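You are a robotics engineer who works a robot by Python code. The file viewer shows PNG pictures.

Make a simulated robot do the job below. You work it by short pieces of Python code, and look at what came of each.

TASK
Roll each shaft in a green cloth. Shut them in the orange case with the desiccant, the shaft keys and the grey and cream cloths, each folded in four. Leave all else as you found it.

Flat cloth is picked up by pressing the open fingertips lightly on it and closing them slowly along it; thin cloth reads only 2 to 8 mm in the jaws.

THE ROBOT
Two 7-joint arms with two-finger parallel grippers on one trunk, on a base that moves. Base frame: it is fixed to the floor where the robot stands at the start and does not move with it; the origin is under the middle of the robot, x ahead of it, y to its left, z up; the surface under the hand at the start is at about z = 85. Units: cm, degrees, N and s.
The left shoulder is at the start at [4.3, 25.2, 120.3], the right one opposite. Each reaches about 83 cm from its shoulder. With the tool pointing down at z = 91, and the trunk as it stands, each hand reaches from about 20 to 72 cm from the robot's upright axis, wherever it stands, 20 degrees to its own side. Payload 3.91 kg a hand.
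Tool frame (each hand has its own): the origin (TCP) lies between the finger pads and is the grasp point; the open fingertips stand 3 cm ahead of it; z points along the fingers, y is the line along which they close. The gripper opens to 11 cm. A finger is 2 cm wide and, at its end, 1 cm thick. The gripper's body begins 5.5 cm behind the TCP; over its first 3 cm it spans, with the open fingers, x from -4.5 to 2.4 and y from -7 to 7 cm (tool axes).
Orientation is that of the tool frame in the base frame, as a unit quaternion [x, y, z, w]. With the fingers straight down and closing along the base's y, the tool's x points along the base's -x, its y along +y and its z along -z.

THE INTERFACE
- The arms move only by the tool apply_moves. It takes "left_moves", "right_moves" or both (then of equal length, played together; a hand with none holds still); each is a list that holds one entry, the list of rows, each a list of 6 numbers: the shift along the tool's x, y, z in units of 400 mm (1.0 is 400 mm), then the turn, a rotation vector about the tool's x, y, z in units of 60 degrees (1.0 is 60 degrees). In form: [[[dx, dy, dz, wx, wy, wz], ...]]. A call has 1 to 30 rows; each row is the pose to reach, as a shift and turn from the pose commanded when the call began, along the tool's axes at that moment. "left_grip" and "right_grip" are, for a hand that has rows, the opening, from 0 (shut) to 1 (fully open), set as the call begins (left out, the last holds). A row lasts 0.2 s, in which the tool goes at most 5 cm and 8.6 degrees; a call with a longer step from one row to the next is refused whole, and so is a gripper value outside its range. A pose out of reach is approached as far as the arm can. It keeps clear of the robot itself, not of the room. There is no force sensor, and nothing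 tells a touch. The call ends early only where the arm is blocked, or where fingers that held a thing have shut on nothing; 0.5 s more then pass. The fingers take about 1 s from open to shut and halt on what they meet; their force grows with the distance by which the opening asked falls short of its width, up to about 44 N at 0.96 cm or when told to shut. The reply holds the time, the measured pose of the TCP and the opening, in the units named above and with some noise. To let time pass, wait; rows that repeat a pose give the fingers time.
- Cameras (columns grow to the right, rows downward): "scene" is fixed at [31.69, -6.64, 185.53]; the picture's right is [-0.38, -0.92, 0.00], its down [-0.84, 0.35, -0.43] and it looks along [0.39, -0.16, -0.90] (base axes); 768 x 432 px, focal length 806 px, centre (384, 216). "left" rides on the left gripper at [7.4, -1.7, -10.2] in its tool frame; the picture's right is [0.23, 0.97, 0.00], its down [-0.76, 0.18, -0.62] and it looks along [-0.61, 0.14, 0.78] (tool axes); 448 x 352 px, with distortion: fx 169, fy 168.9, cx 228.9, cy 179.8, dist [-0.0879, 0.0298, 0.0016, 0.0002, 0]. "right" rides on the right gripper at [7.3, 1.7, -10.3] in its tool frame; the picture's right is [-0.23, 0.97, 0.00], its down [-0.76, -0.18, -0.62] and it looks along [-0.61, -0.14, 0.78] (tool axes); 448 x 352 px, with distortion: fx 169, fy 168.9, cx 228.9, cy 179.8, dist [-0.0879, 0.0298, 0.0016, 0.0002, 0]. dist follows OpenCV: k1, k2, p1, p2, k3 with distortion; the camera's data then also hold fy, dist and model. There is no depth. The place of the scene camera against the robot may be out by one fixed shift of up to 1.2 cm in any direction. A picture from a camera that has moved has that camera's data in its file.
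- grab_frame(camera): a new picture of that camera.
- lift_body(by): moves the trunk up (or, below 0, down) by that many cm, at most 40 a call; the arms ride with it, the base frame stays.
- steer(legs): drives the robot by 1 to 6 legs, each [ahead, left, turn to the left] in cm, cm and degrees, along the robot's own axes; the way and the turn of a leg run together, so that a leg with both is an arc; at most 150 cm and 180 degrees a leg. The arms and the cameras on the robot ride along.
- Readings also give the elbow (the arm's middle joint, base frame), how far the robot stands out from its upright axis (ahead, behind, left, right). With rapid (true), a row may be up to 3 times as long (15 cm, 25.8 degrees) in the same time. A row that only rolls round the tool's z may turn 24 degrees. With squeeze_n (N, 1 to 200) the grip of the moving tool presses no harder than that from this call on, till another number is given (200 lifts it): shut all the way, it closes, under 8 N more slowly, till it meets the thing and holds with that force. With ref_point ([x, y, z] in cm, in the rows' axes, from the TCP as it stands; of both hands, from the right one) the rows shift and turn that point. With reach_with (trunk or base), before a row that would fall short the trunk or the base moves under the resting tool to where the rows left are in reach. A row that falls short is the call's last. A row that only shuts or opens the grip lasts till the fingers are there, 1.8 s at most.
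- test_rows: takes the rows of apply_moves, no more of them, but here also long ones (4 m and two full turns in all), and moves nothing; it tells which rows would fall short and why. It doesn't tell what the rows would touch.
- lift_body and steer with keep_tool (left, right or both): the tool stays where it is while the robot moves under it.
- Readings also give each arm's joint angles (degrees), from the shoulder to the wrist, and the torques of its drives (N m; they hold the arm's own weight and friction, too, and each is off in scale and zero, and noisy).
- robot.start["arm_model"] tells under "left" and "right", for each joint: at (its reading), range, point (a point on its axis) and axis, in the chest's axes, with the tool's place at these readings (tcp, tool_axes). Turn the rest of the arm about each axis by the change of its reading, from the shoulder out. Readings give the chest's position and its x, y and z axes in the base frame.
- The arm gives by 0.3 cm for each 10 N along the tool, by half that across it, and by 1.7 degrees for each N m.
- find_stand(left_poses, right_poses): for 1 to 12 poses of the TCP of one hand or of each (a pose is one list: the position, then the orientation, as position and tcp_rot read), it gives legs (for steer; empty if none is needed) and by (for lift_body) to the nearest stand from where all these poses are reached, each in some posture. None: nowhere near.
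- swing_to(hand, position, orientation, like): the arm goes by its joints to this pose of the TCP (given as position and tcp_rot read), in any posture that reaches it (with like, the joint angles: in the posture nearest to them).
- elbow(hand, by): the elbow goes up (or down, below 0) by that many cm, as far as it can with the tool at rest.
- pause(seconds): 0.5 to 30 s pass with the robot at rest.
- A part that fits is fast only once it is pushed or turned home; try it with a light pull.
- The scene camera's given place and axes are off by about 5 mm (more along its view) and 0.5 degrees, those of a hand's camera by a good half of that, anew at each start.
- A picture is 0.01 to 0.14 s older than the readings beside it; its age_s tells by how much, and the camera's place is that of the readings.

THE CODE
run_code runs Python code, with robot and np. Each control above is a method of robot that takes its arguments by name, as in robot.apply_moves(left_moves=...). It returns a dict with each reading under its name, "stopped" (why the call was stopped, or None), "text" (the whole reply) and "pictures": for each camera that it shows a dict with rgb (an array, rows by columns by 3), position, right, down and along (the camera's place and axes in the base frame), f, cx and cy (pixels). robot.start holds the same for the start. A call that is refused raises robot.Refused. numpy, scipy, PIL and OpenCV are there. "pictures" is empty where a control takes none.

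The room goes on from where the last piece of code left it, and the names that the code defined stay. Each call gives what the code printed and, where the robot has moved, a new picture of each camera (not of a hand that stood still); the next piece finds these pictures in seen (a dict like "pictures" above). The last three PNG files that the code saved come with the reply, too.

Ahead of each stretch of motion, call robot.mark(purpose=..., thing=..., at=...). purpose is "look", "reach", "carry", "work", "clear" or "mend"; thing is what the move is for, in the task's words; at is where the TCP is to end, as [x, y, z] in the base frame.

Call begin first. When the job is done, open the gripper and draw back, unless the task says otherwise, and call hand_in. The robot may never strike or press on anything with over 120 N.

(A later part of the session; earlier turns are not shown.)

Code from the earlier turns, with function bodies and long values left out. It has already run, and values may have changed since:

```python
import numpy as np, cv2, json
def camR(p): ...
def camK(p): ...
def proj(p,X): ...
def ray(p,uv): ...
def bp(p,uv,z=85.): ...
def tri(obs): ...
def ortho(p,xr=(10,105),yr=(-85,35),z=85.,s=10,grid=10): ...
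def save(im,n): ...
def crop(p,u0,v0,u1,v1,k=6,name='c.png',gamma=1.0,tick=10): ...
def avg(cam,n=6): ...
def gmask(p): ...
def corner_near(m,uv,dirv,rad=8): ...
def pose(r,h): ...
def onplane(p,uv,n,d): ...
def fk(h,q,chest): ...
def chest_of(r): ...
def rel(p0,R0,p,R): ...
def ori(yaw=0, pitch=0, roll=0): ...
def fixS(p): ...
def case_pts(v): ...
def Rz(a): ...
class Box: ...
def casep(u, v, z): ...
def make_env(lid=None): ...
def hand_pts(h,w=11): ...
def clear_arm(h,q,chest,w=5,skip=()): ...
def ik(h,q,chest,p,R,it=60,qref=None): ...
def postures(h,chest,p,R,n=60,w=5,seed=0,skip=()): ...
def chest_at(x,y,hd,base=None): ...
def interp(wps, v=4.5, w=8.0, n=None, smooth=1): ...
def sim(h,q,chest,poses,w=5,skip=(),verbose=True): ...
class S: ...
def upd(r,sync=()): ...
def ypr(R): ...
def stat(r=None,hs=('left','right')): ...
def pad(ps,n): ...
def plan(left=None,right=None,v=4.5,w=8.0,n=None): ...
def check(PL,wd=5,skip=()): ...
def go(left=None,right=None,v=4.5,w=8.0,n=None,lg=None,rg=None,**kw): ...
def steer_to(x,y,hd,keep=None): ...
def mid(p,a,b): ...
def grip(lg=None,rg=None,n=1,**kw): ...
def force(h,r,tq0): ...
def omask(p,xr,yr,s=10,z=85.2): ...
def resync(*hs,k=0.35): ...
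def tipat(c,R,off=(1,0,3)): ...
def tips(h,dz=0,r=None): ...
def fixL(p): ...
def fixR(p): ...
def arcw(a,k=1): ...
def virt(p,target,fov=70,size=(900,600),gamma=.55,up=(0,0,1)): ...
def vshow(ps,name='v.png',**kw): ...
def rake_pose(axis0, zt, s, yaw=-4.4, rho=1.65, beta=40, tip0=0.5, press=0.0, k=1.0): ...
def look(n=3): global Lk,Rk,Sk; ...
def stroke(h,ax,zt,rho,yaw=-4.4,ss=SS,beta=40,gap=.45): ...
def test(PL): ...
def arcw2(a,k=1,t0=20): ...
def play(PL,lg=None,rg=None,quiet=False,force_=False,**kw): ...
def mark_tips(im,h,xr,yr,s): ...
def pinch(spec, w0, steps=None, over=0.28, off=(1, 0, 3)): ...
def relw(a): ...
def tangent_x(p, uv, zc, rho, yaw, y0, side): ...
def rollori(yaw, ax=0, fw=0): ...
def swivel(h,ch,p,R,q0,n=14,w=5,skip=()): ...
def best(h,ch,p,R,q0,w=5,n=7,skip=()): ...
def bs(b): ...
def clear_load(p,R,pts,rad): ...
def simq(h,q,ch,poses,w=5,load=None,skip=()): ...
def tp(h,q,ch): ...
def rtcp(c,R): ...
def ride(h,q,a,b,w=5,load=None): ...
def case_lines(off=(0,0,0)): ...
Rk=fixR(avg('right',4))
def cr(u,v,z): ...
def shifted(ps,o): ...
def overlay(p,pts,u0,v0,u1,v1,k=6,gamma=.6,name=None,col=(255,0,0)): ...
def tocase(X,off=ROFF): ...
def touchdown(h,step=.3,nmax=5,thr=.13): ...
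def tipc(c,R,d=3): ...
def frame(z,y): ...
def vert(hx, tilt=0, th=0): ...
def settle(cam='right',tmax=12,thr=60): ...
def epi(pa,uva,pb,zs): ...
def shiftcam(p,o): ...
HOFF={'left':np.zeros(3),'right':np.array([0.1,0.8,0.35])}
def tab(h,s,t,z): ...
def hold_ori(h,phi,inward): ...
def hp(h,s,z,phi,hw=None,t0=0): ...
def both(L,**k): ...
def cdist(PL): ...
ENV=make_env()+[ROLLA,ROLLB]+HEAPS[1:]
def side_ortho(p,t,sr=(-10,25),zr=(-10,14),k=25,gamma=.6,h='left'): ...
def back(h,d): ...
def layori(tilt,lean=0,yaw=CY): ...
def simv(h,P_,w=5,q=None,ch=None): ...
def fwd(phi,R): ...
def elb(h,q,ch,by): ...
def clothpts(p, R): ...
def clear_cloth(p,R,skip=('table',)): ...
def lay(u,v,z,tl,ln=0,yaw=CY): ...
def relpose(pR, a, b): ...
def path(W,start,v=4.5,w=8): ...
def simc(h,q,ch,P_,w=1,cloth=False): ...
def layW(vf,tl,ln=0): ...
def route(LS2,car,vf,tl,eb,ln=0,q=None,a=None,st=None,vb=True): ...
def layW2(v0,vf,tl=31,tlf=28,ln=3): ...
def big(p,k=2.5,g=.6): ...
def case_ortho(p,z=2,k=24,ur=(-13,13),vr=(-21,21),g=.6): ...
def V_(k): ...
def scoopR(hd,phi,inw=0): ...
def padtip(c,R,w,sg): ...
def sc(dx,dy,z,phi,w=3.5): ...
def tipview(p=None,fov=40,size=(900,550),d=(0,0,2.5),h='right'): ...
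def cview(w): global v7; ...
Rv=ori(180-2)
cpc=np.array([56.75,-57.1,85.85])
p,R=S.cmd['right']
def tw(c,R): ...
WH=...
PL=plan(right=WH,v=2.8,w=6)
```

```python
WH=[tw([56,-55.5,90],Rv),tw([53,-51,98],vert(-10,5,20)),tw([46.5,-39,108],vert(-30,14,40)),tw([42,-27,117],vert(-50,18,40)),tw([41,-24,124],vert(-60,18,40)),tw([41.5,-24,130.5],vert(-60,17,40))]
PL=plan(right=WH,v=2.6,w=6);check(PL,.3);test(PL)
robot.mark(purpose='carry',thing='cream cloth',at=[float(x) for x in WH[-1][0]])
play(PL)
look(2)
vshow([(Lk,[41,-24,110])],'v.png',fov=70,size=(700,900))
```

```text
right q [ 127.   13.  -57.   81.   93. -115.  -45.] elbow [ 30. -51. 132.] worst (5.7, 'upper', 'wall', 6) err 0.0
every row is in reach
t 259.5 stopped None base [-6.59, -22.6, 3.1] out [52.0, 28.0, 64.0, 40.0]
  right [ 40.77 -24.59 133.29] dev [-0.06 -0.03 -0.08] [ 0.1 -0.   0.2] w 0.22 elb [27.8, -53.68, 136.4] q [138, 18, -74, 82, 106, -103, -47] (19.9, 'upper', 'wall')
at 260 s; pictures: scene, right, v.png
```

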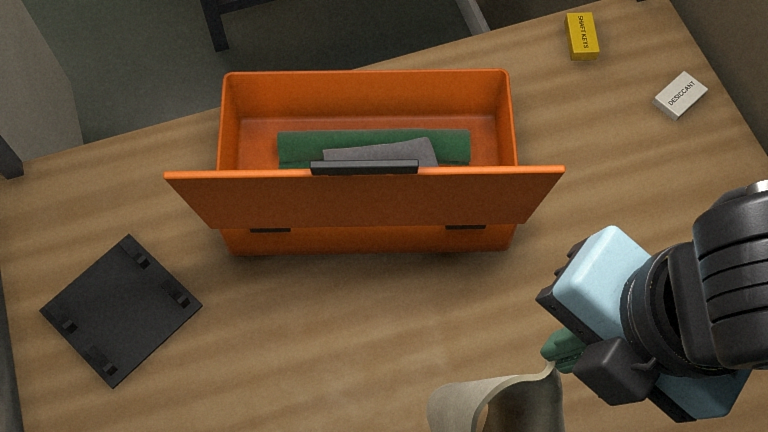

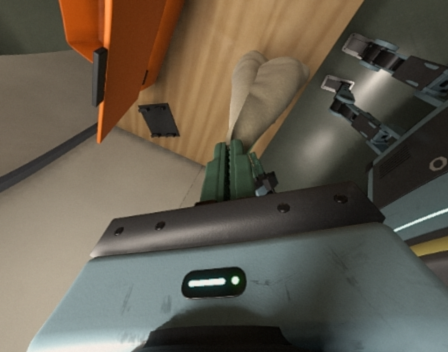

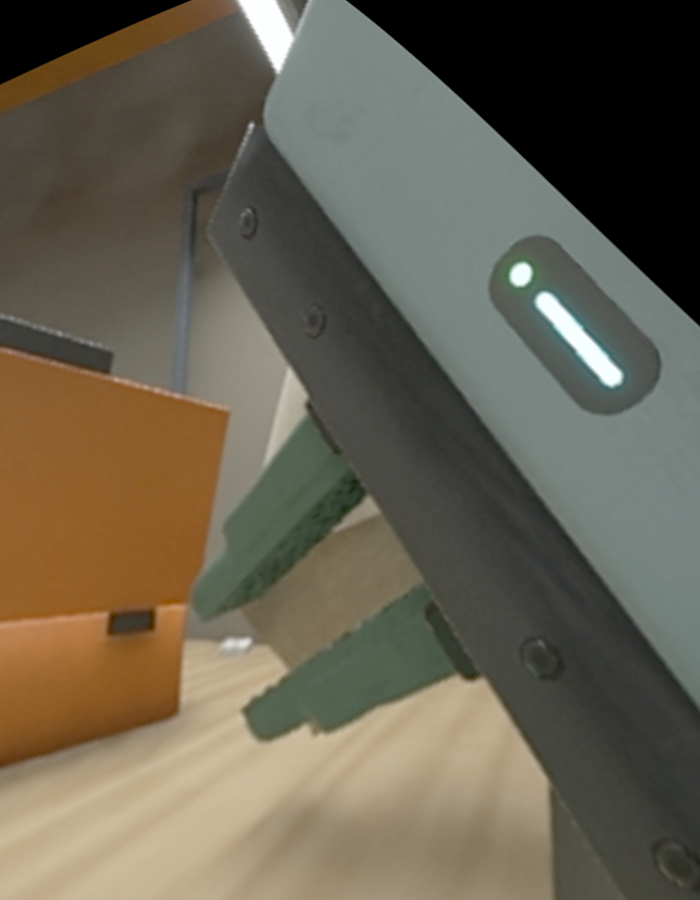

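```python
Rl=ori(-68,72)
PL=plan(left=[(np.array([35,-6,111.]),Rl)],v=3.5,w=8);simv('left',PL['left'][::2]+PL['left'][-1:],4);test(PL)
robot.mark(purpose='reach',thing='cream cloth',at=[38.,-18.,105.])
play(PL,lg=5)
settle('left')
look(4)
vshow([(Lk,[41,-24,102])],'v.png',fov=70,size=(700,900))
save(big(Rk),'a.png')
```

```text
0 [ 35.  -1. 102.] [96, 77, -96, 139, 29, -25, -13] 0.0 (9.4, 'finger', 'rollA') 28
1 [ 35.  -2. 104.] [104, 76, -99, 137, 54, -21, -19] 0.0 (11.9, 'finger', 'rollA') 29
2 [ 35.  -3. 107.] [110, 75, -102, 134, 80, -19, -27] 0.0 (11.9, 'fore', 'cab') 30
3 [ 35.  -5. 109.] [111, 73, -99, 132, 106, -18, -38] 0.0 (11.0, 'fore', 'cab') 32
4 [ 35.  -6. 111.] [107, 72, -93, 130, 126, -19, -43] 0.0 (10.3, 'fore', 'cab') 33
5 [ 35.  -6. 111.] [107, 72, -93, 130, 126, -19, -43] 0.0 (10.3, 'fore', 'cab') 33
every row is in reach
t 264.2 stopped None base [-6.58, -22.6, 3.1] out [52.0, 28.0, 63.0, 40.0]
  left [ 34.97  -5.96 111.03] dev [-0.03  0.04  0.03] [ 0.1  0.1 -0.2] w 4.96 elb [8.19, 34.1, 119.1] q [105, 72, -92, 130, 126, -19, -43] (10.3, 'fore', 'cab')
3137 1489 284 206 486 349 t 277.0
at 277 s; pictures: scene, left, v.png, a.png
```

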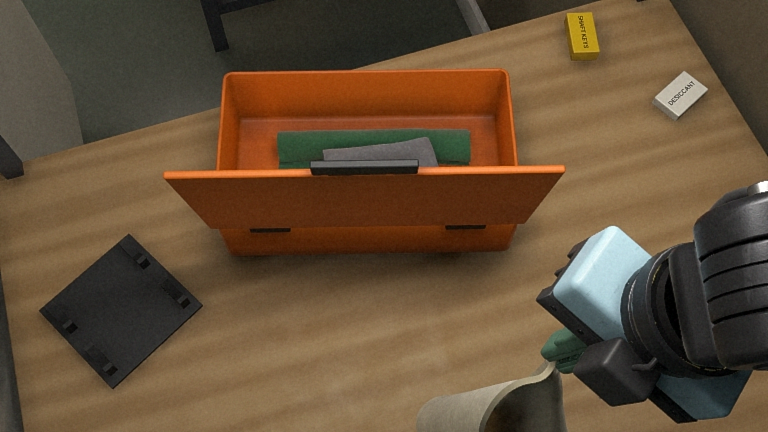

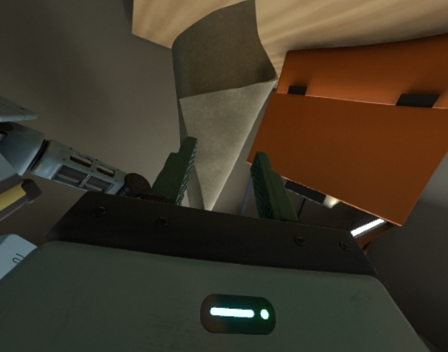

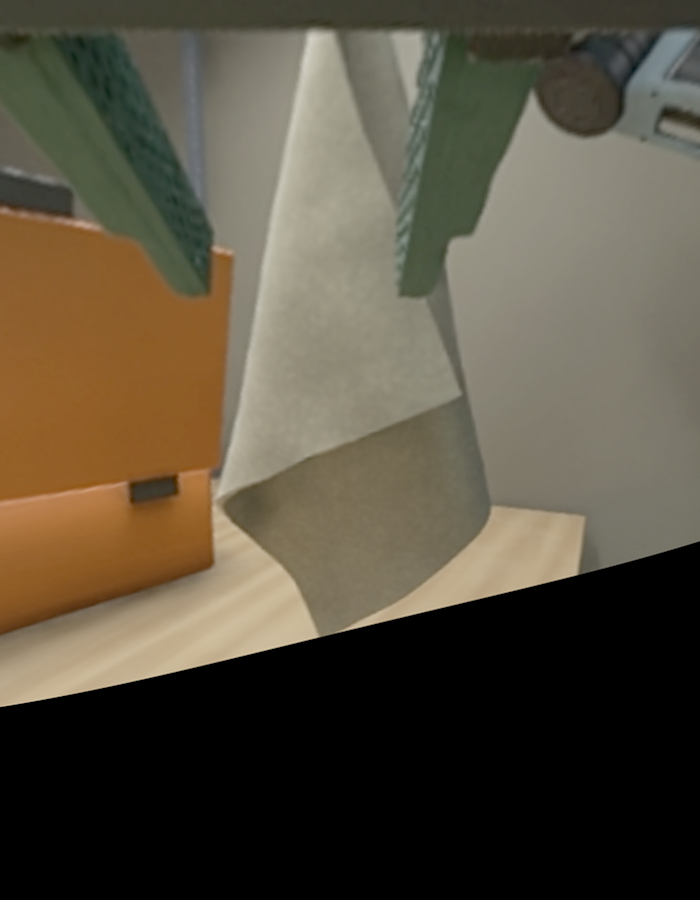

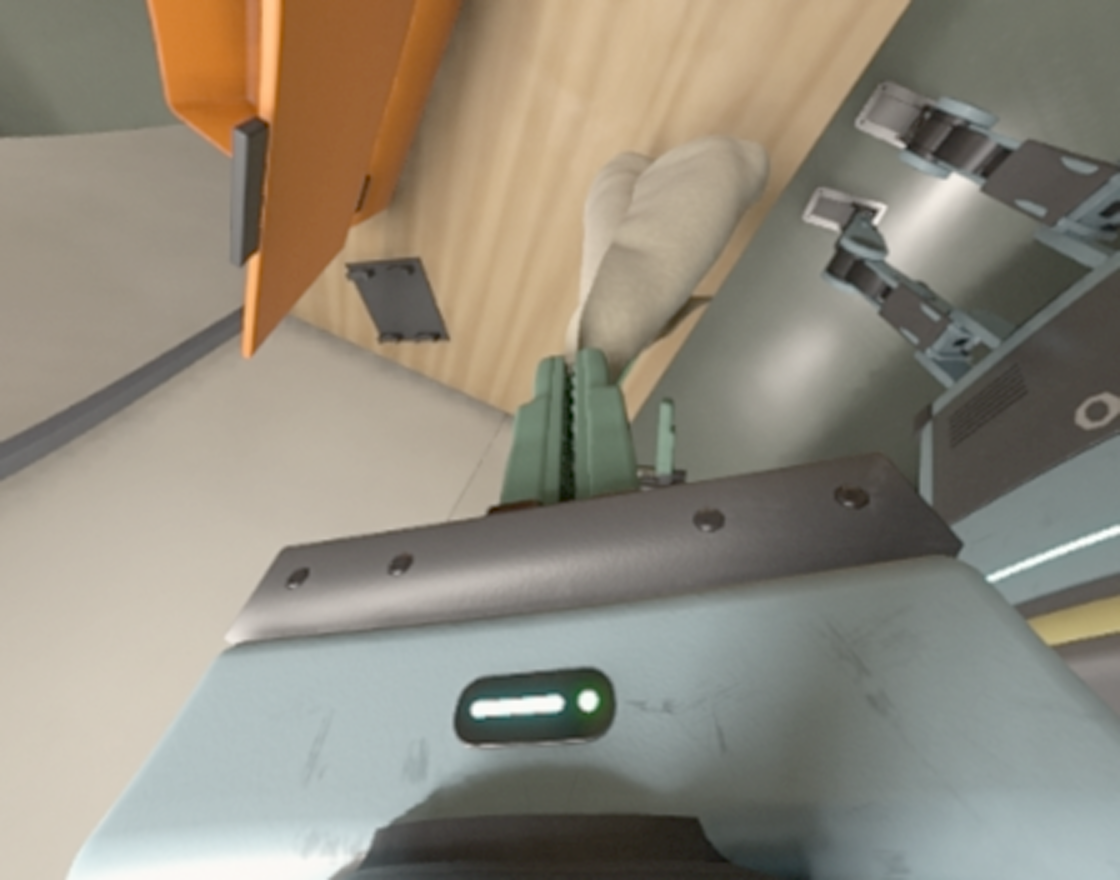

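```python
Lq1,Rq1=Lk,Rk
vl=virt(Lq1,[41,-24,102],fov=70,size=(700,900))
RkS=dict(Rq1);RkS['position']=np.array(Rq1['position'])-HOFF['right']
print(tri([(vl,(460,396)),(RkS,(712/2.5-.3,298/2.5-.3))]))
K=tri([(vl,(460,396)),(RkS,(712/2.5-.3,298/2.5-.3))])[0]
save(np.hstack([virt(RkS,K+[3,0,0],fov=40,size=(700,700))['rgb'],virt(Lq1,K+[3,0,0],fov=50,size=(700,700))['rgb']]),'a.png')
# lower hem: left-camera rays seen in the right camera
vr=virt(RkS,K+[3,0,0],fov=40,size=(700,700));im=vr['rgb'].copy()
for uv in((400,422),(320,454),(222,500)):
    d=ray(vl,uv)[0];o=np.array(vl['position'])
    for L in np.arange(16,34,1.):
        X=o+d*L;u=proj(vr,X[None])[0];cv2.circle(im,(int(u[0]),int(u[1])),2,(255,0,0),-1)
        if L%4==0: cv2.putText(im,str(int(L)),(int(u[0])+3,int(u[1])),0,.4,(0,0,255),1)
save(im,'b.png');print(vl['position'])
```

```text
(array([ 33.75, -19.39, 105.7 ]), [array([-5.8,  0.5]), array([1.2, 0.3])])
[ 29.33   4.68 106.95]
at 277 s; pictures: a.png, b.png
```

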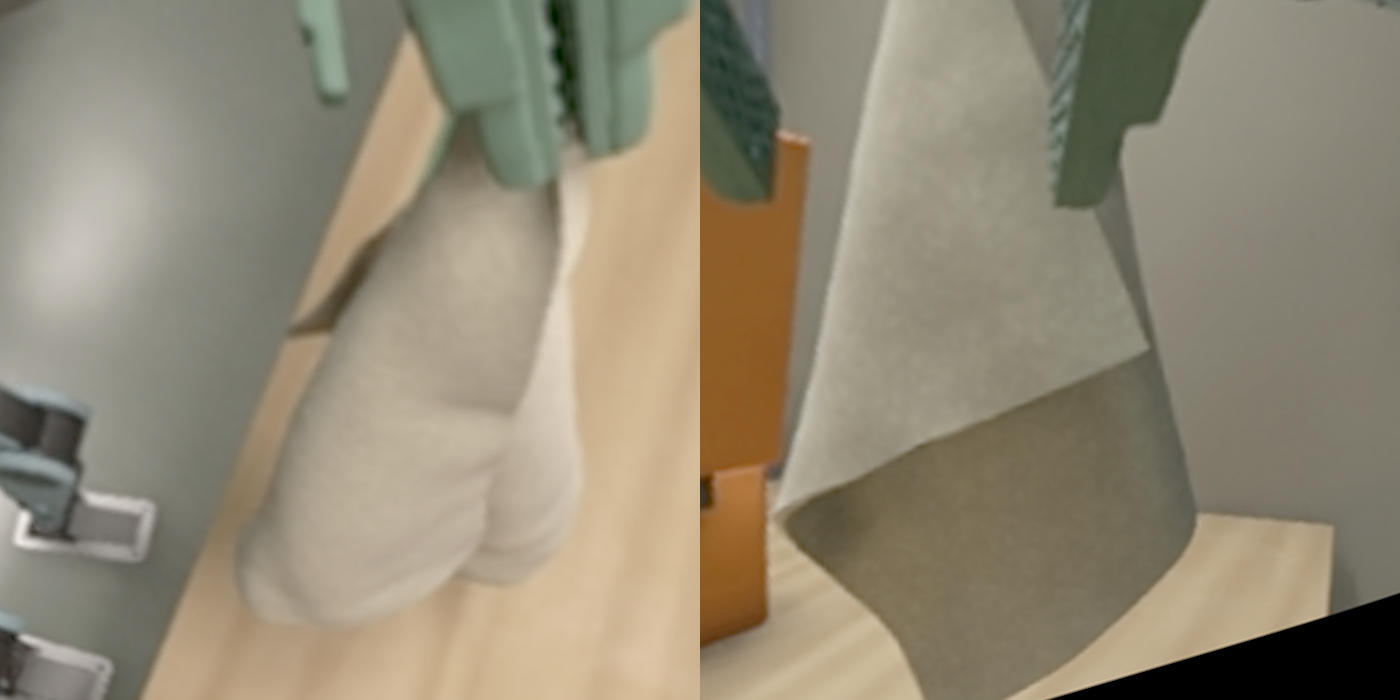

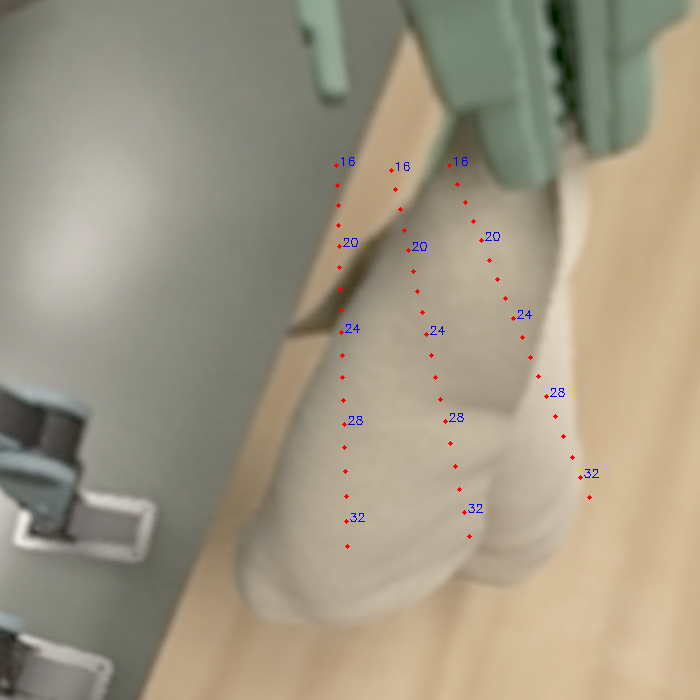

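```python
def track(cam,uv,n=14,dt=.5,r=12):
    out=[];ref=None
    for i in range(n):
        g=robot.grab_frame(camera=cam);im=g['pictures'][cam]['rgb'].astype(np.float32).mean(-1);u,v=int(uv[0]),int(uv[1])
        if ref is None: ref=im[v-r:v+r,u-r:u+r]
        m=cv2.matchTemplate(im[v-r-10:v+r+10,u-r-10:u+r+10],ref,cv2.TM_CCOEFF_NORMED);m=cv2.resize(m,None,fx=8,fy=8,interpolation=cv2.INTER_CUBIC);j,k=np.unravel_index(m.argmax(),m.shape)
        out.append((round(g['time'],1) if 'time' in g else i,round(k/8-10.4,1),round(j/8-10.4,1)))
        upd(robot.pause(seconds=dt))
    print(out)
track('left',proj(Lq1,K[None])[0],n=10)
```

```text
[(0, np.float64(0.1), np.float64(0.1)), (1, np.float64(-0.4), np.float64(-0.3)), (2, np.float64(-0.4), np.float64(-0.5)), (3, np.float64(-0.4), np.float64(-0.4)), (4, np.float64(-0.0), np.float64(-0.0)), (5, np.float64(0.3), np.float64(0.3)), (6, np.float64(0.5), np.float64(0.3)), (7, np.float64(0.2), np.float64(0.1)), (8, np.float64(-0.2), np.float64(-0.2)), (9, np.float64(-0.4), np.float64(-0.4))]
at 282 s; pictures: scene
```

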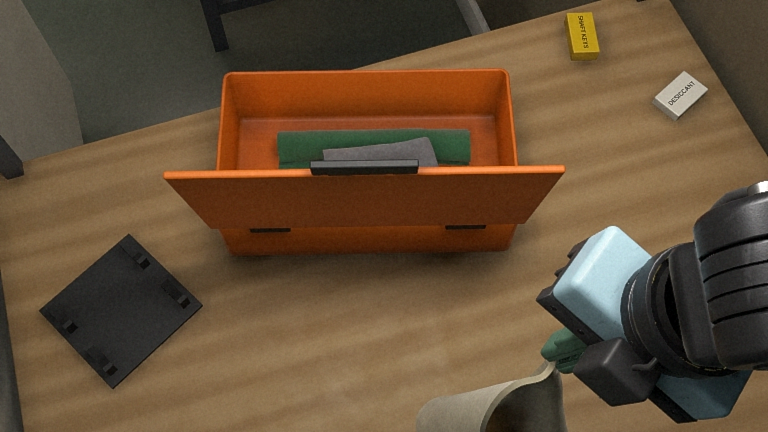

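```python
pr,Rr=S.cmd['right'];tipR=pr+Rr.apply([0,0,3]);N=19
PR=[tw(tipR,Rz(-45*(i+1)/N)*Rr) for i in range(N)]
Kp=np.array([39.8,-15.6,105.7]);Rl=ori(-35,76)
PL=plan(left=[tw(Kp-Rl.apply([0,0,7.5])+[0,0,.3],Rl)],n=N);PL['right']=PR
check(PL,5);test(PL)
robot.mark(purpose='reach',thing='cream cloth',at=[float(x) for x in tipc(Kp,Rl)])
play(PL)
upd(robot.pause(seconds=1.0))
look(3);Lq2,Rq2=Lk,dict(Rk);Rq2['position']=np.array(Rq2['position'])-HOFF['right']
vl=virt(Lq2,Kp,fov=50,size=(700,700));vr=virt(Rq2,Kp,fov=40,size=(700,700))
save(np.hstack([vl['rgb'],vr['rgb']]),'a.png')
```

```text
left q [ 57.  54. -54. 144.  12. -46.  52.] elbow [ 10.  29. 104.] worst (10.8, 'fore', 'cab', 0) err 4.6
right q [ 144.   13.  -82.   79.  105. -107.   -3.] elbow [ 26. -51. 140.] worst (20.0, 'upper', 'wall', 0) err 0.0
left hand would fall short: row 11, 12, 13, 14, 15, 16, 17, 18, 19 (row 11: joint 4 at its end (1 is at the shoulder); short by 0.4 cm and 2.0 degrees; the last pose is in reach with the trunk moved by 5.0 cm; with reach_with the robot looks for a place from which the rows are in reach)
Traceback (most recent call last):
  File "code150", line 7, in <module>
    play(PL)
    ~~~~^^^^
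  File "code47", line 11, in play
    if 'every row is in reach' not in t or 'short' in t: raise RuntimeError(t)
                                                         ^^^^^^^^^^^^^^^^^^^^^
RuntimeError: left hand would fall short: row 11, 12, 13, 14, 15, 16, 17, 18, 19 (row 11: joint 4 at its end (1 is at the shoulder); short by 0.4 cm and 2.0 degrees; the last pose is in reach with the trunk moved by 5.0 cm; with reach_with the robot looks for a place from which the rows are in reach)
at 282 s; pictures: scene
```

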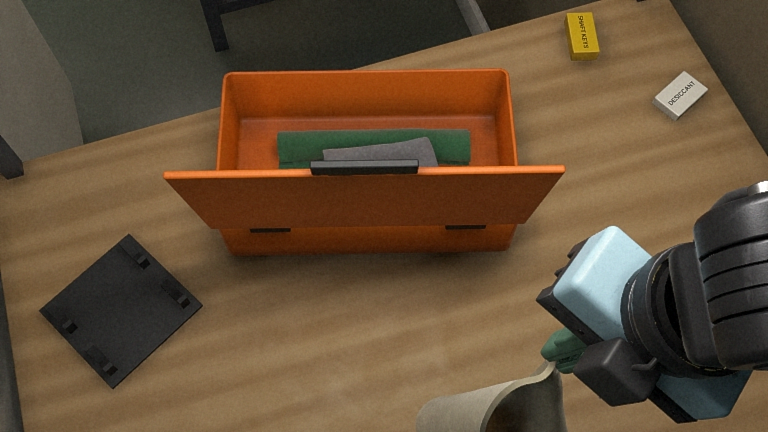

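```python
TH=-68
PR=[tw(tipR,Rz(TH*(i+1)/N)*Rr) for i in range(N)]
ax0=np.r_[(tipR-HOFF['right'])[:2],0];Kp=ax0+Rz(TH).apply(K-ax0);print(Kp,ax0)
Rl=ori(12+TH-2,76)
PL=plan(left=[tw(Kp-Rl.apply([0,0,7.])+[0,0,.3],Rl)],n=N);PL['right']=PR
check(PL,5);test(PL)
robot.mark(purpose='reach',thing='cream cloth',at=[float(x) for x in tipc(Kp,Rl)])
play(PL)
upd(robot.pause(seconds=1.0))
look(3);Lq2,Rq2=Lk,dict(Rk);Rq2['position']=np.array(Rq2['position'])-HOFF['right']
vl=virt(Lq2,Kp,fov=50,size=(700,700));vr=virt(Rq2,Kp,fov=40,size=(700,700))
save(np.hstack([vl['rgb'],vr['rgb']]),'a.png')
```

```text
[ 43.55 -15.68 105.7 ] [ 41.4 -24.8   0. ]
left q [ 128.   62. -126.  128.  112.    8.  -26.] elbow [ 12.  32. 124.] worst (9.5, 'fore', 'cab', 18) err 0.0
right q [ 147.    8.  -86.   73.  106. -111.   17.] elbow [ 26. -48. 141.] worst (20.1, 'upper', 'wall', 0) err 0.0
every row is in reach
t 286.5 stopped None base [-6.58, -22.6, 3.1] out [51.0, 28.0, 61.0, 34.0]
  left [ 38.33  -7.39 108.48] dev [-0.08  0.07  0.06] [-0.1  0.3 -0.2] w 4.96 elb [12.28, 32.08, 124.0] q [128, 62, -126, 129, 111, 7, -26] (9.5, 'fore', 'cab')
  right [ 40.66 -23.61 133.32] dev [-0.07 -0.02 -0.05] [-0.3 -0.   0.1] w 0.22 elb [25.19, -48.09, 141.29] q [149, 8, -90, 73, 109, -109, 16] (23.5, 'finger', 'tab')
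at 288 s; pictures: scene, right, left, a.png
```

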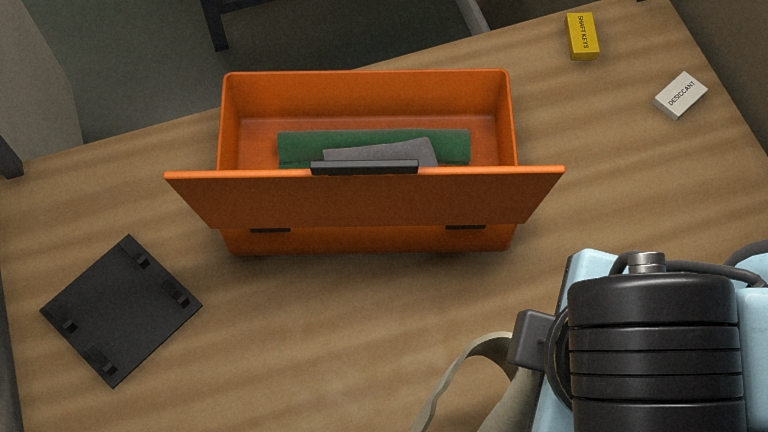

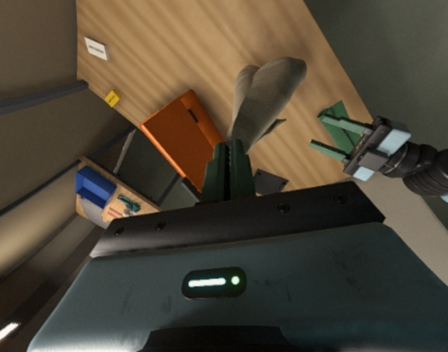

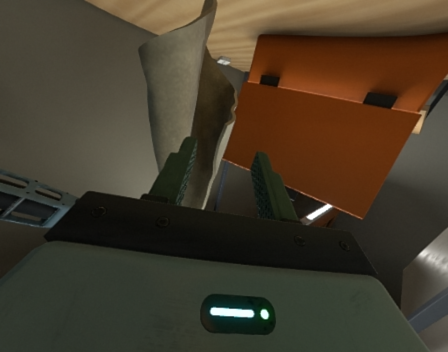

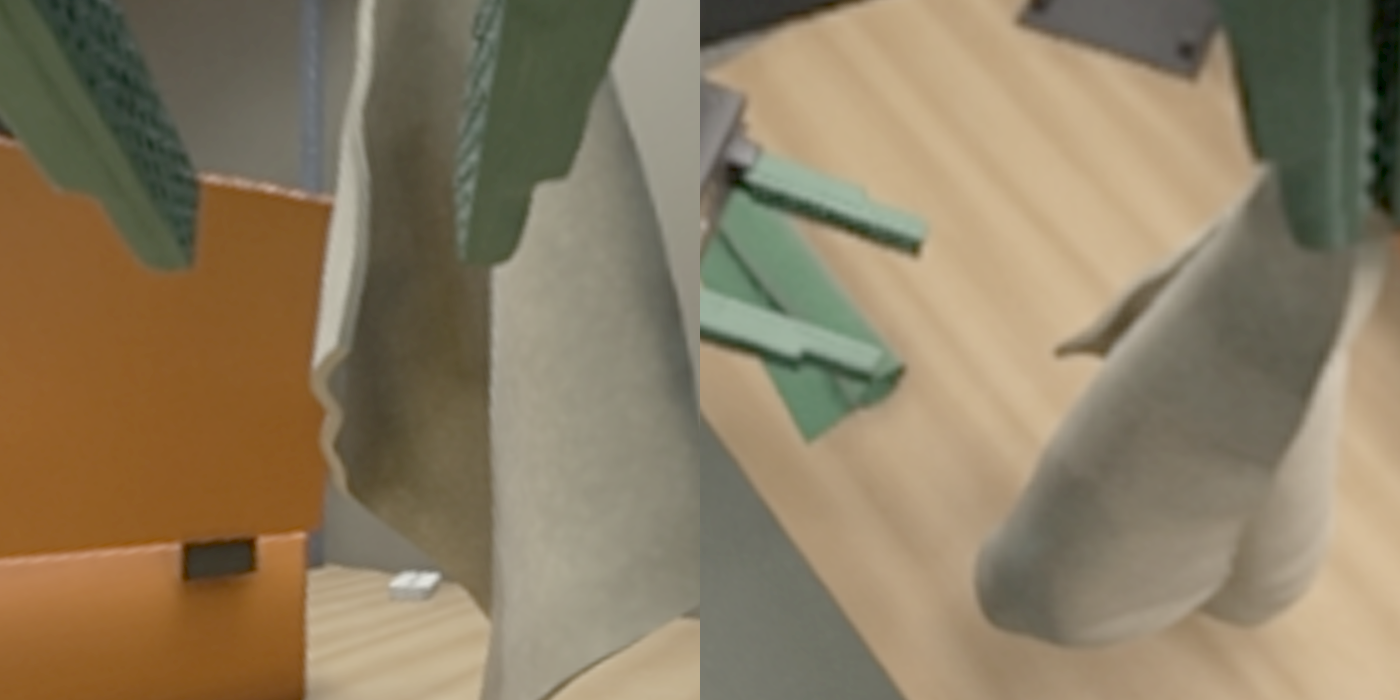

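```python
K2,res=tri([(vl,(346,350)),(vr,(355,353))]);print(K2,res)
track('left',proj(Lq2,K2[None])[0],n=4,r=10)
Rl2=ori(-55,76)
tgt=K2-Rl2.apply([0.7,0,1.0])
PL=plan(left=[(tgt-Rl2.apply([0,0,3.5]),Rl2),(tgt,Rl2)],v=2.2);check(PL,3);play(PL,lg=3.2)
look(3);save(tipview(h='left',fov=50),'a.png');save(big(Rk),'b.png')
```

```text
[ 43.7  -15.85 105.68] [array([3.1, 1.4]), array([ 0.3, -2.4])]
[(0, np.float64(-0.3), np.float64(0.5)), (1, np.float64(0.5), np.float64(0.6)), (2, np.float64(-1.3), np.float64(0.5)), (3, np.float64(-2.4), np.float64(-0.7))]
left q [ 132.   38. -135.  120.  131.   26.  -33.] elbow [ 22.  23. 129.] worst (6.3, 'upper', 'cab', 4) err 0.0
t 292.5 stopped None base [-6.58, -22.6, 3.1] out [54.0, 28.0, 52.0, 34.0]
  left [ 43.16 -15.15 106.57] dev [-0.08  0.04 -0.03] [-0.1 -0.2  0. ] w 3.17 elb [21.7, 23.61, 127.7] q [130, 39, -132, 120, 133, 24, -36] (6.1, 'upper', 'cab')
at 292 s; pictures: scene, left, a.png, b.png
```

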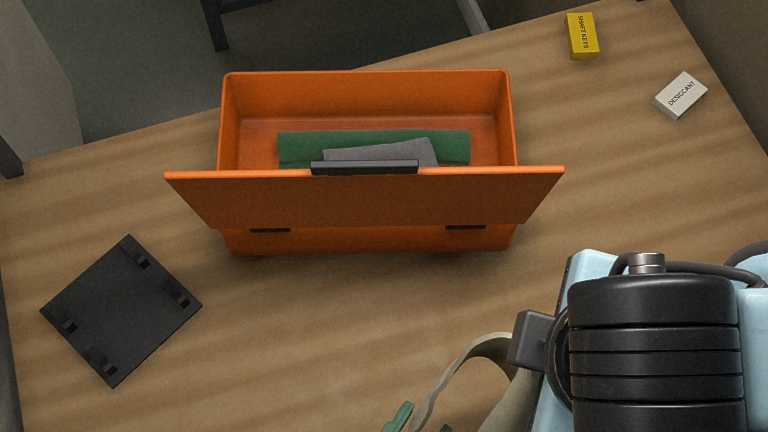

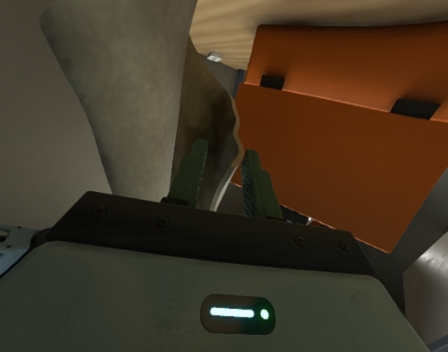

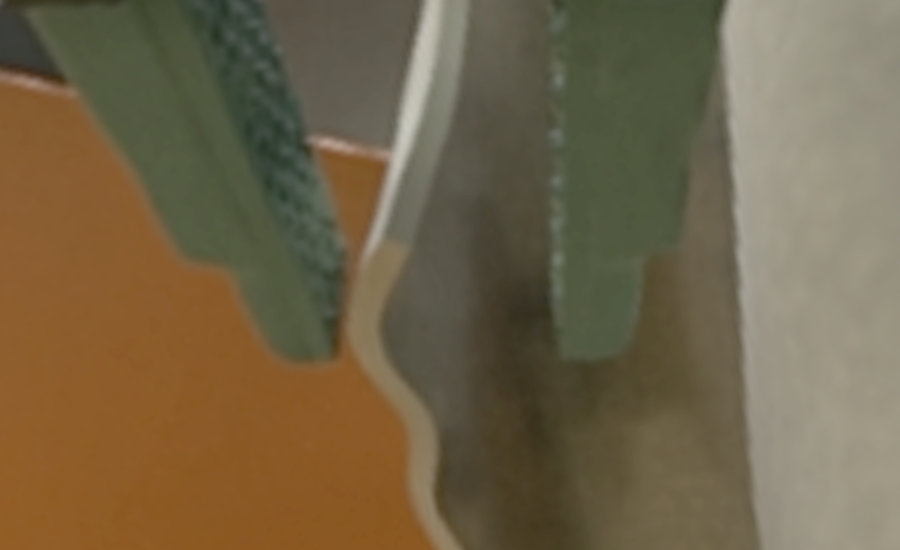

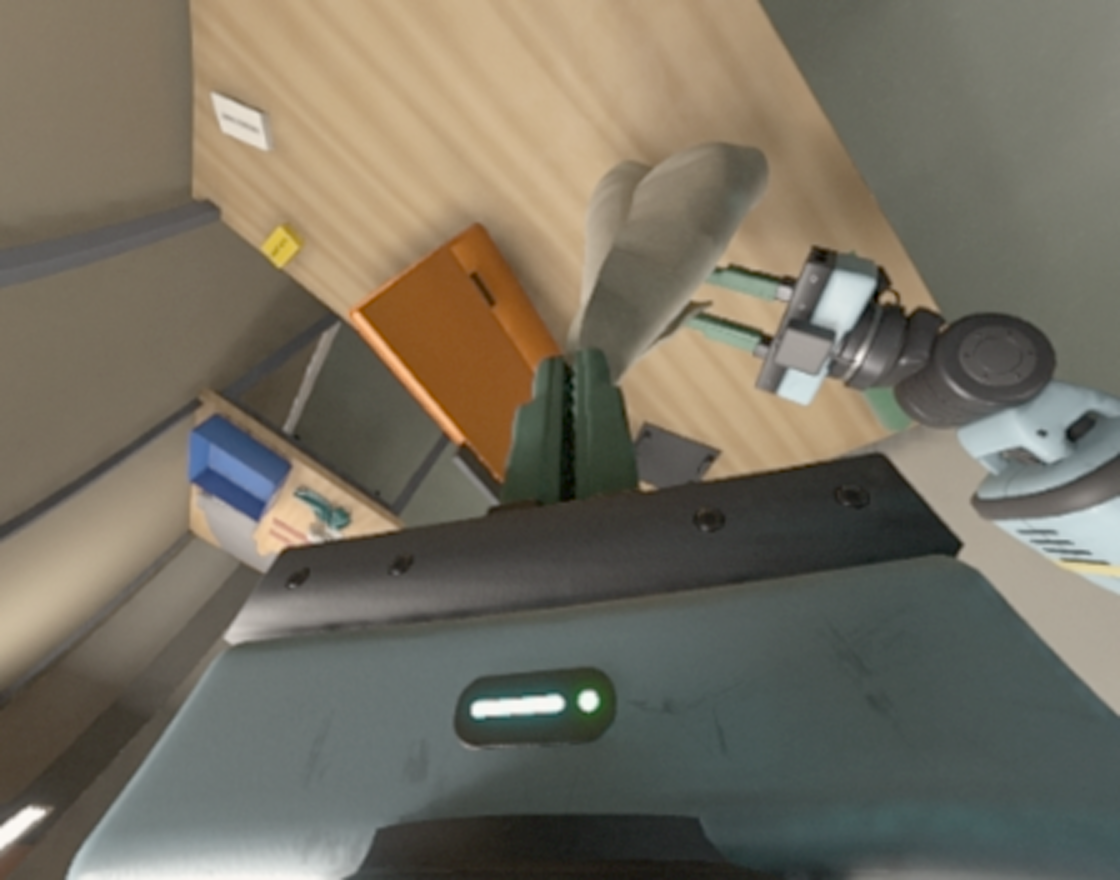

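```python
p,R=S.cmd['left']
play({'left':[(p+R.apply([0,0,.2]),R)]},lg=0)
look(5)
save(np.hstack([tipview(h='left',fov=40,size=(700,550)),tipview(h='right',fov=30,size=(700,550))]),'a.png')
p,R=pose(S.r,'left');vt=virt(Lk,p+R.apply([0,0,2.5]),fov=40,size=(700,550))
print(S.r['left_grip_width'],S.r['right_grip_width'])
```

```text
t 293.3 stopped None base [-6.58, -22.6, 3.1] out [53.0, 28.0, 52.0, 34.0]
  left [ 43.31 -15.36 106.58] dev [-0.04 -0.01  0.02] [-0.1 -0.2  0. ] w 0.29 elb [21.78, 23.4, 127.7] q [130, 39, -132, 120, 133, 24, -36] (6.1, 'upper', 'cab')
0.29 0.22
at 294 s; pictures: scene, left, a.png
```

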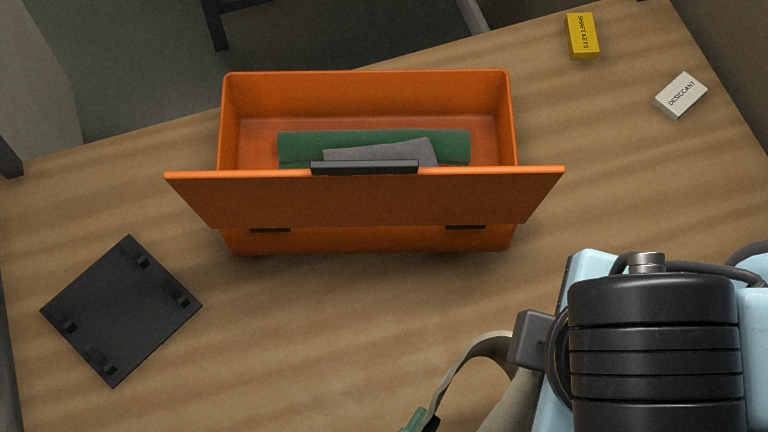

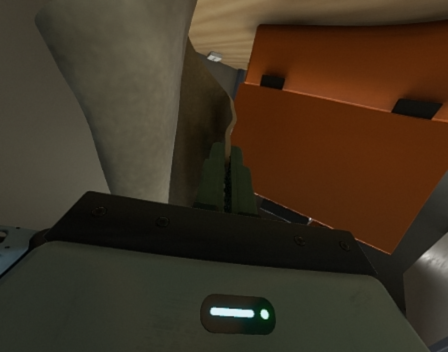

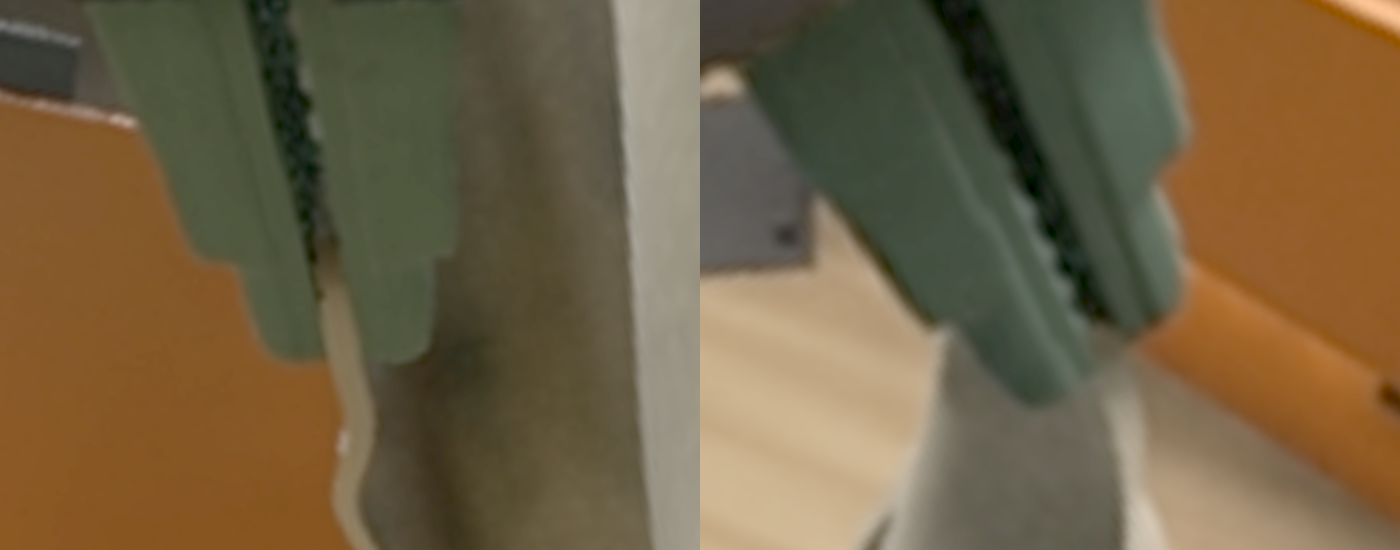

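```python
COR={'left':np.array([.8,0,.75]),'right':np.array([.9,0,2.6])};INW={'left':18,'right':8};HW=13.7
def spreadW(s=7,z=32):
    cl=S.cmd['left'][0]+S.cmd['left'][1].apply(COR['left']);cr_=S.cmd['right'][0]+S.cmd['right'][1].apply(COR['right'])
    E=both([(s,z,0)]);return {h:E[h] for h in E}
Wd=spreadW()
Rm=ori(-75,50);mid=(np.array([41,-12.5,111.5])-Rm.apply(COR['left']),Rm)
PL=plan(left=[mid]+Wd['left'],right=Wd['right'],v=2.2,w=6);print(len(PL['left']),cdist(PL))
ql=simv('left',PL['left'],.3);qr=sim('right',S.r['right_joint angles'],chest_of(S.r),PL['right'],.3);test(PL)
M2=(-13,-22.5,0);a=S.r['robot x, y, heading'];ch2=chest_at(*M2)
seq=[(-3.5,31,0),(-5,27,0),(-3.5,18,0),(4,13,0),(14,10.5,0),(22,9,5),(17,11,10),(11,11.5,30),(4.5,8.5,55),(1,5.2,68),(-2,1.8,78)]
for h,q in(('left',ql),('right',qr)):
    ride(h,q,a,M2,.3);sim(h,q,ch2,path(both(seq)[h],tp(h,q,ch2)),.3)
```

```text
12 [25.6 24.5 23.7 23.2 23.  23.  23.2 23.6 24.3 25.1 26.2 27.4]
0 [ 43. -15. 108.] [133, 40, -132, 119, 133, 15, -35] 0.0 (6.5, 'upper', 'cab') 38
1 [ 43. -14. 109.] [136, 42, -130, 119, 131, 5, -33] 0.0 (6.9, 'upper', 'cab') 38
2 [ 42. -14. 110.] [137, 43, -127, 117, 130, -5, -32] 0.0 (7.2, 'upper', 'cab') 38
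3 [ 42. -13. 111.] [137, 44, -123, 116, 131, -15, -33] 0.0 (7.4, 'upper', 'cab') 39
4 [ 41. -13. 112.] [138, 44, -120, 113, 133, -25, -35] 0.0 (7.6, 'fore', 'cab') 40
5 [ 41. -12. 113.] [140, 44, -119, 112, 135, -32, -36] 0.0 (7.9, 'upper', 'cab') 41
6 [ 40. -12. 114.] [143, 42, -119, 111, 135, -38, -36] 0.0 (8.3, 'upper', 'cab') 41
7 [ 39. -12. 115.] [145, 40, -119, 110, 135, -44, -36] 0.0 (8.8, 'upper', 'cab') 42
8 [ 38. -12. 116.] [147, 38, -119, 108, 135, -50, -37] 0.0 (9.4, 'upper', 'cab') 42
9 [ 38. -12. 116.] [149, 36, -119, 107, 136, -55, -37] 0.0 (10.1, 'upper', 'cab') 43
10 [ 37. -11. 117.] [151, 34, -118, 106, 136, -61, -38] 0.0 (10.8, 'upper', 'cab') 43
11 [ 36. -11. 118.] [153, 31, -118, 105, 137, -66, -39] 0.0 (11.7, 'upper', 'cab') 44
right q [131.  44. -82. 112. 115. -97. -10.] elbow [ 24. -67. 130.] worst (6.2, 'upper', 'wall', 11) err 0.0
every row is in reach
   ride left (11.9, 'upper', 'cab') [ 30.  -13.5 118.4] [ 14.  18. 140.]
left q [  90.   35. -138.  125.  -43.  -86.   35.] elbow [ 18.  20. 109.] worst (6.4, 'body', 'table', 17) err 0.0
   ride right (4.1, 'upper', 'wall') [ 27.  -38.9 120.4] [ 15. -69. 130.]
right q [  81.   31. -131.  129.  -37. -108.   27.] elbow [ 17. -63. 104.] worst (4.1, 'upper', 'wall', 3) err 0.0
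at 294 s; pictures: scene
```

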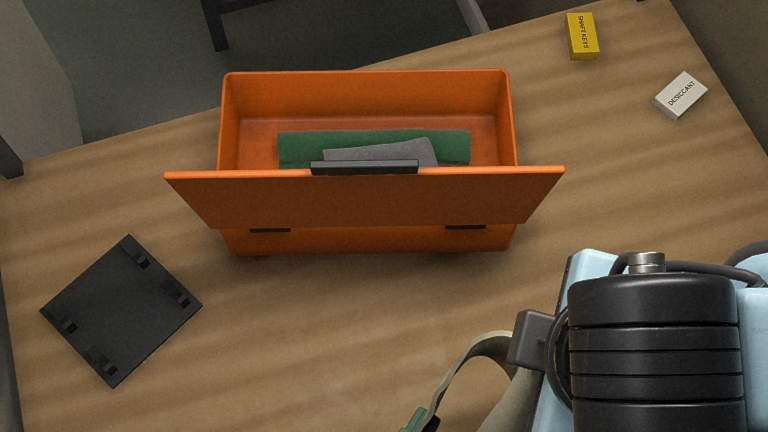

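```python
Rr_=vert(-112,12,-50);midR=(np.array([39,-30,126.5])-Rr_.apply(COR['right']),Rr_)
PL=plan(left=[mid]+Wd['left'],right=[midR]+Wd['right'],v=1.8,w=5);print(len(PL['left']),cdist(PL));check(PL,.3)
assert cdist(PL).max()<27.6
robot.mark(purpose='work',thing='cream cloth',at=[float(x) for x in PL['right'][-1][0]])
play(PL)
look(3)
c=tab('left',7,0,18)
vshow([(Lk,c),(Rk,c)],'v.png',fov=100,size=(800,500))
```

```text
14 [25.9 25.1 24.5 24.1 23.9 23.7 23.7 23.7 24.  24.3 24.9 25.6 26.4 27.4]
left q [ 153.   31. -118.  105.  137.  -66.  -39.] elbow [ 18.  19. 140.] worst (6.5, 'upper', 'cab', 0) err 0.0
right q [131.  44. -82. 112. 115. -97. -10.] elbow [ 24. -67. 130.] worst (6.2, 'upper', 'wall', 13) err 0.0
t 297.3 stopped None base [-6.58, -22.61, 3.1] out [49.0, 28.0, 48.0, 53.0]
  left [ 36.06 -11.33 118.23] dev [-0.09 -0.01  0.07] [ 0.   0.1 -0. ] w 0.26 elb [19.0, 19.89, 138.11] q [149, 33, -113, 105, 133, -69, -36] (10.6, 'upper', 'cab')
  right [ 34.49 -36.83 120.24] dev [-0.03 -0.03 -0.01] [-0.   0.1  0. ] w 0.22 elb [23.73, -67.41, 131.39] q [135, 44, -87, 112, 117, -94, -12] (6.0, 'upper', 'wall')
at 297 s; pictures: scene, right, left, v.png
```

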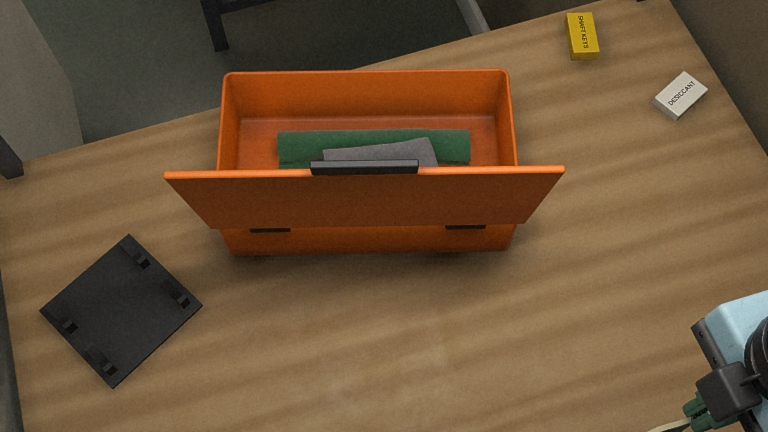

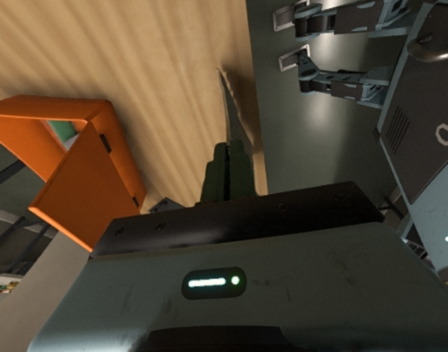

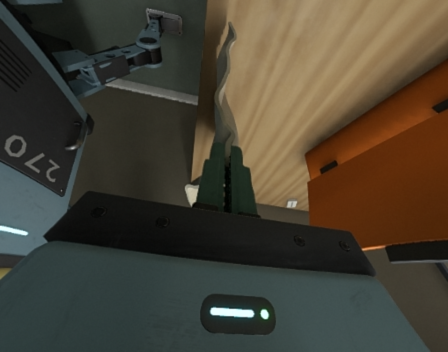

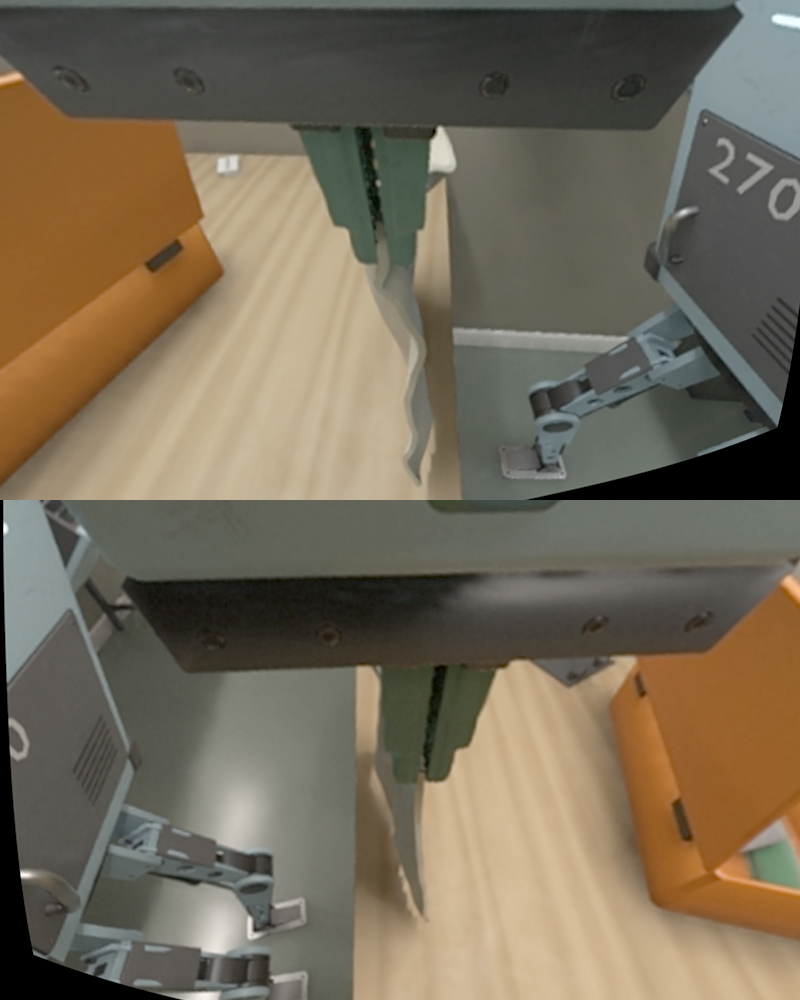

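```python
robot.mark(purpose='work',thing='cream cloth',at=[float(x) for x in hp('right',22,9,8)[0]])
a=S.r['robot x, y, heading'];M2=(-13.2,-22,0.3)
assert ride('right',S.r['right_joint angles'],a,M2,.3)>3
steer_to(*M2)
HW=14.0
seq1=[(-3.5,32,0),(-5,28,0),(-3.5,18,0),(4,13,0),(14,10.5,3),(22.5,8.5,10)]
PL=plan(**both(seq1),v=2.4);print(len(PL['left']),cdist(PL));check(PL,.3)
play(PL)
look(4)
save(np.vstack([side_ortho(Rk,-14.2,sr=(-8,27),zr=(-6,12)),side_ortho(Lk,14.4,sr=(-8,27),zr=(-6,12))]),'a.png')
```

```text
ride right (4.6, 'upper', 'wall') [ 26.9 -38.2 120.5] [ 15. -68. 132.]
t 299.1 stopped None base [-13.18, -21.75, 0.4] out [50.0, 28.0, 48.0, 53.0]
  left [ 30.1  -12.67 118.1 ] dev [0. 0. 0.] [0. 0. 0.] w 0.26 elb [14.41, 19.29, 138.02] q [149, 33, -113, 105, 133, -69, -36] (14.4, 'upper', 'cab')
  right [ 27.32 -38.16 120.19] dev [0. 0. 0.] [0. 0. 0.] w 0.22 elb [14.99, -68.09, 131.4] q [135, 44, -87, 112, 117, -94, -12] (4.7, 'upper', 'wall')
20 [27.5 27.9 28.  28.  28.  28.  28.  28.  28.  28.  28.  28.  28.  28.  28.  28.  28.  28.  28.  28. ]
left q [ 115.   16. -117.   59.  120.  -53.  -62.] elbow [ 24.  10. 122.] worst (9.7, 'finger', 'rollA', 15) err 0.0
right q [110.  28. -99.  73.  91. -69. -41.] elbow [ 23. -60. 120.] worst (3.9, 'upper', 'wall', 5) err 0.0
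t 303.7 stopped None base [-13.2, -21.75, 0.4] out [70.0, 28.0, 40.0, 46.0]
  left [ 51.25 -12.04  94.7 ] dev [-0.22 -0.02  0.05] [-0.1  0.  -0.3] w 0.26 elb [23.8, 10.4, 121.02] q [113, 17, -114, 59, 117, -54, -62] (10.8, 'body', 'rollA')
  right [ 49.34 -38.    96.81] dev [-0.16  0.08  0.1 ] [-0.1  0.3  0. ] w 0.22 elb [22.41, -59.81, 119.81] q [110, 28, -99, 73, 91, -69, -41] (7.4, 'wrist', 'lid')
at 304 s; pictures: scene, right, left, a.png
```

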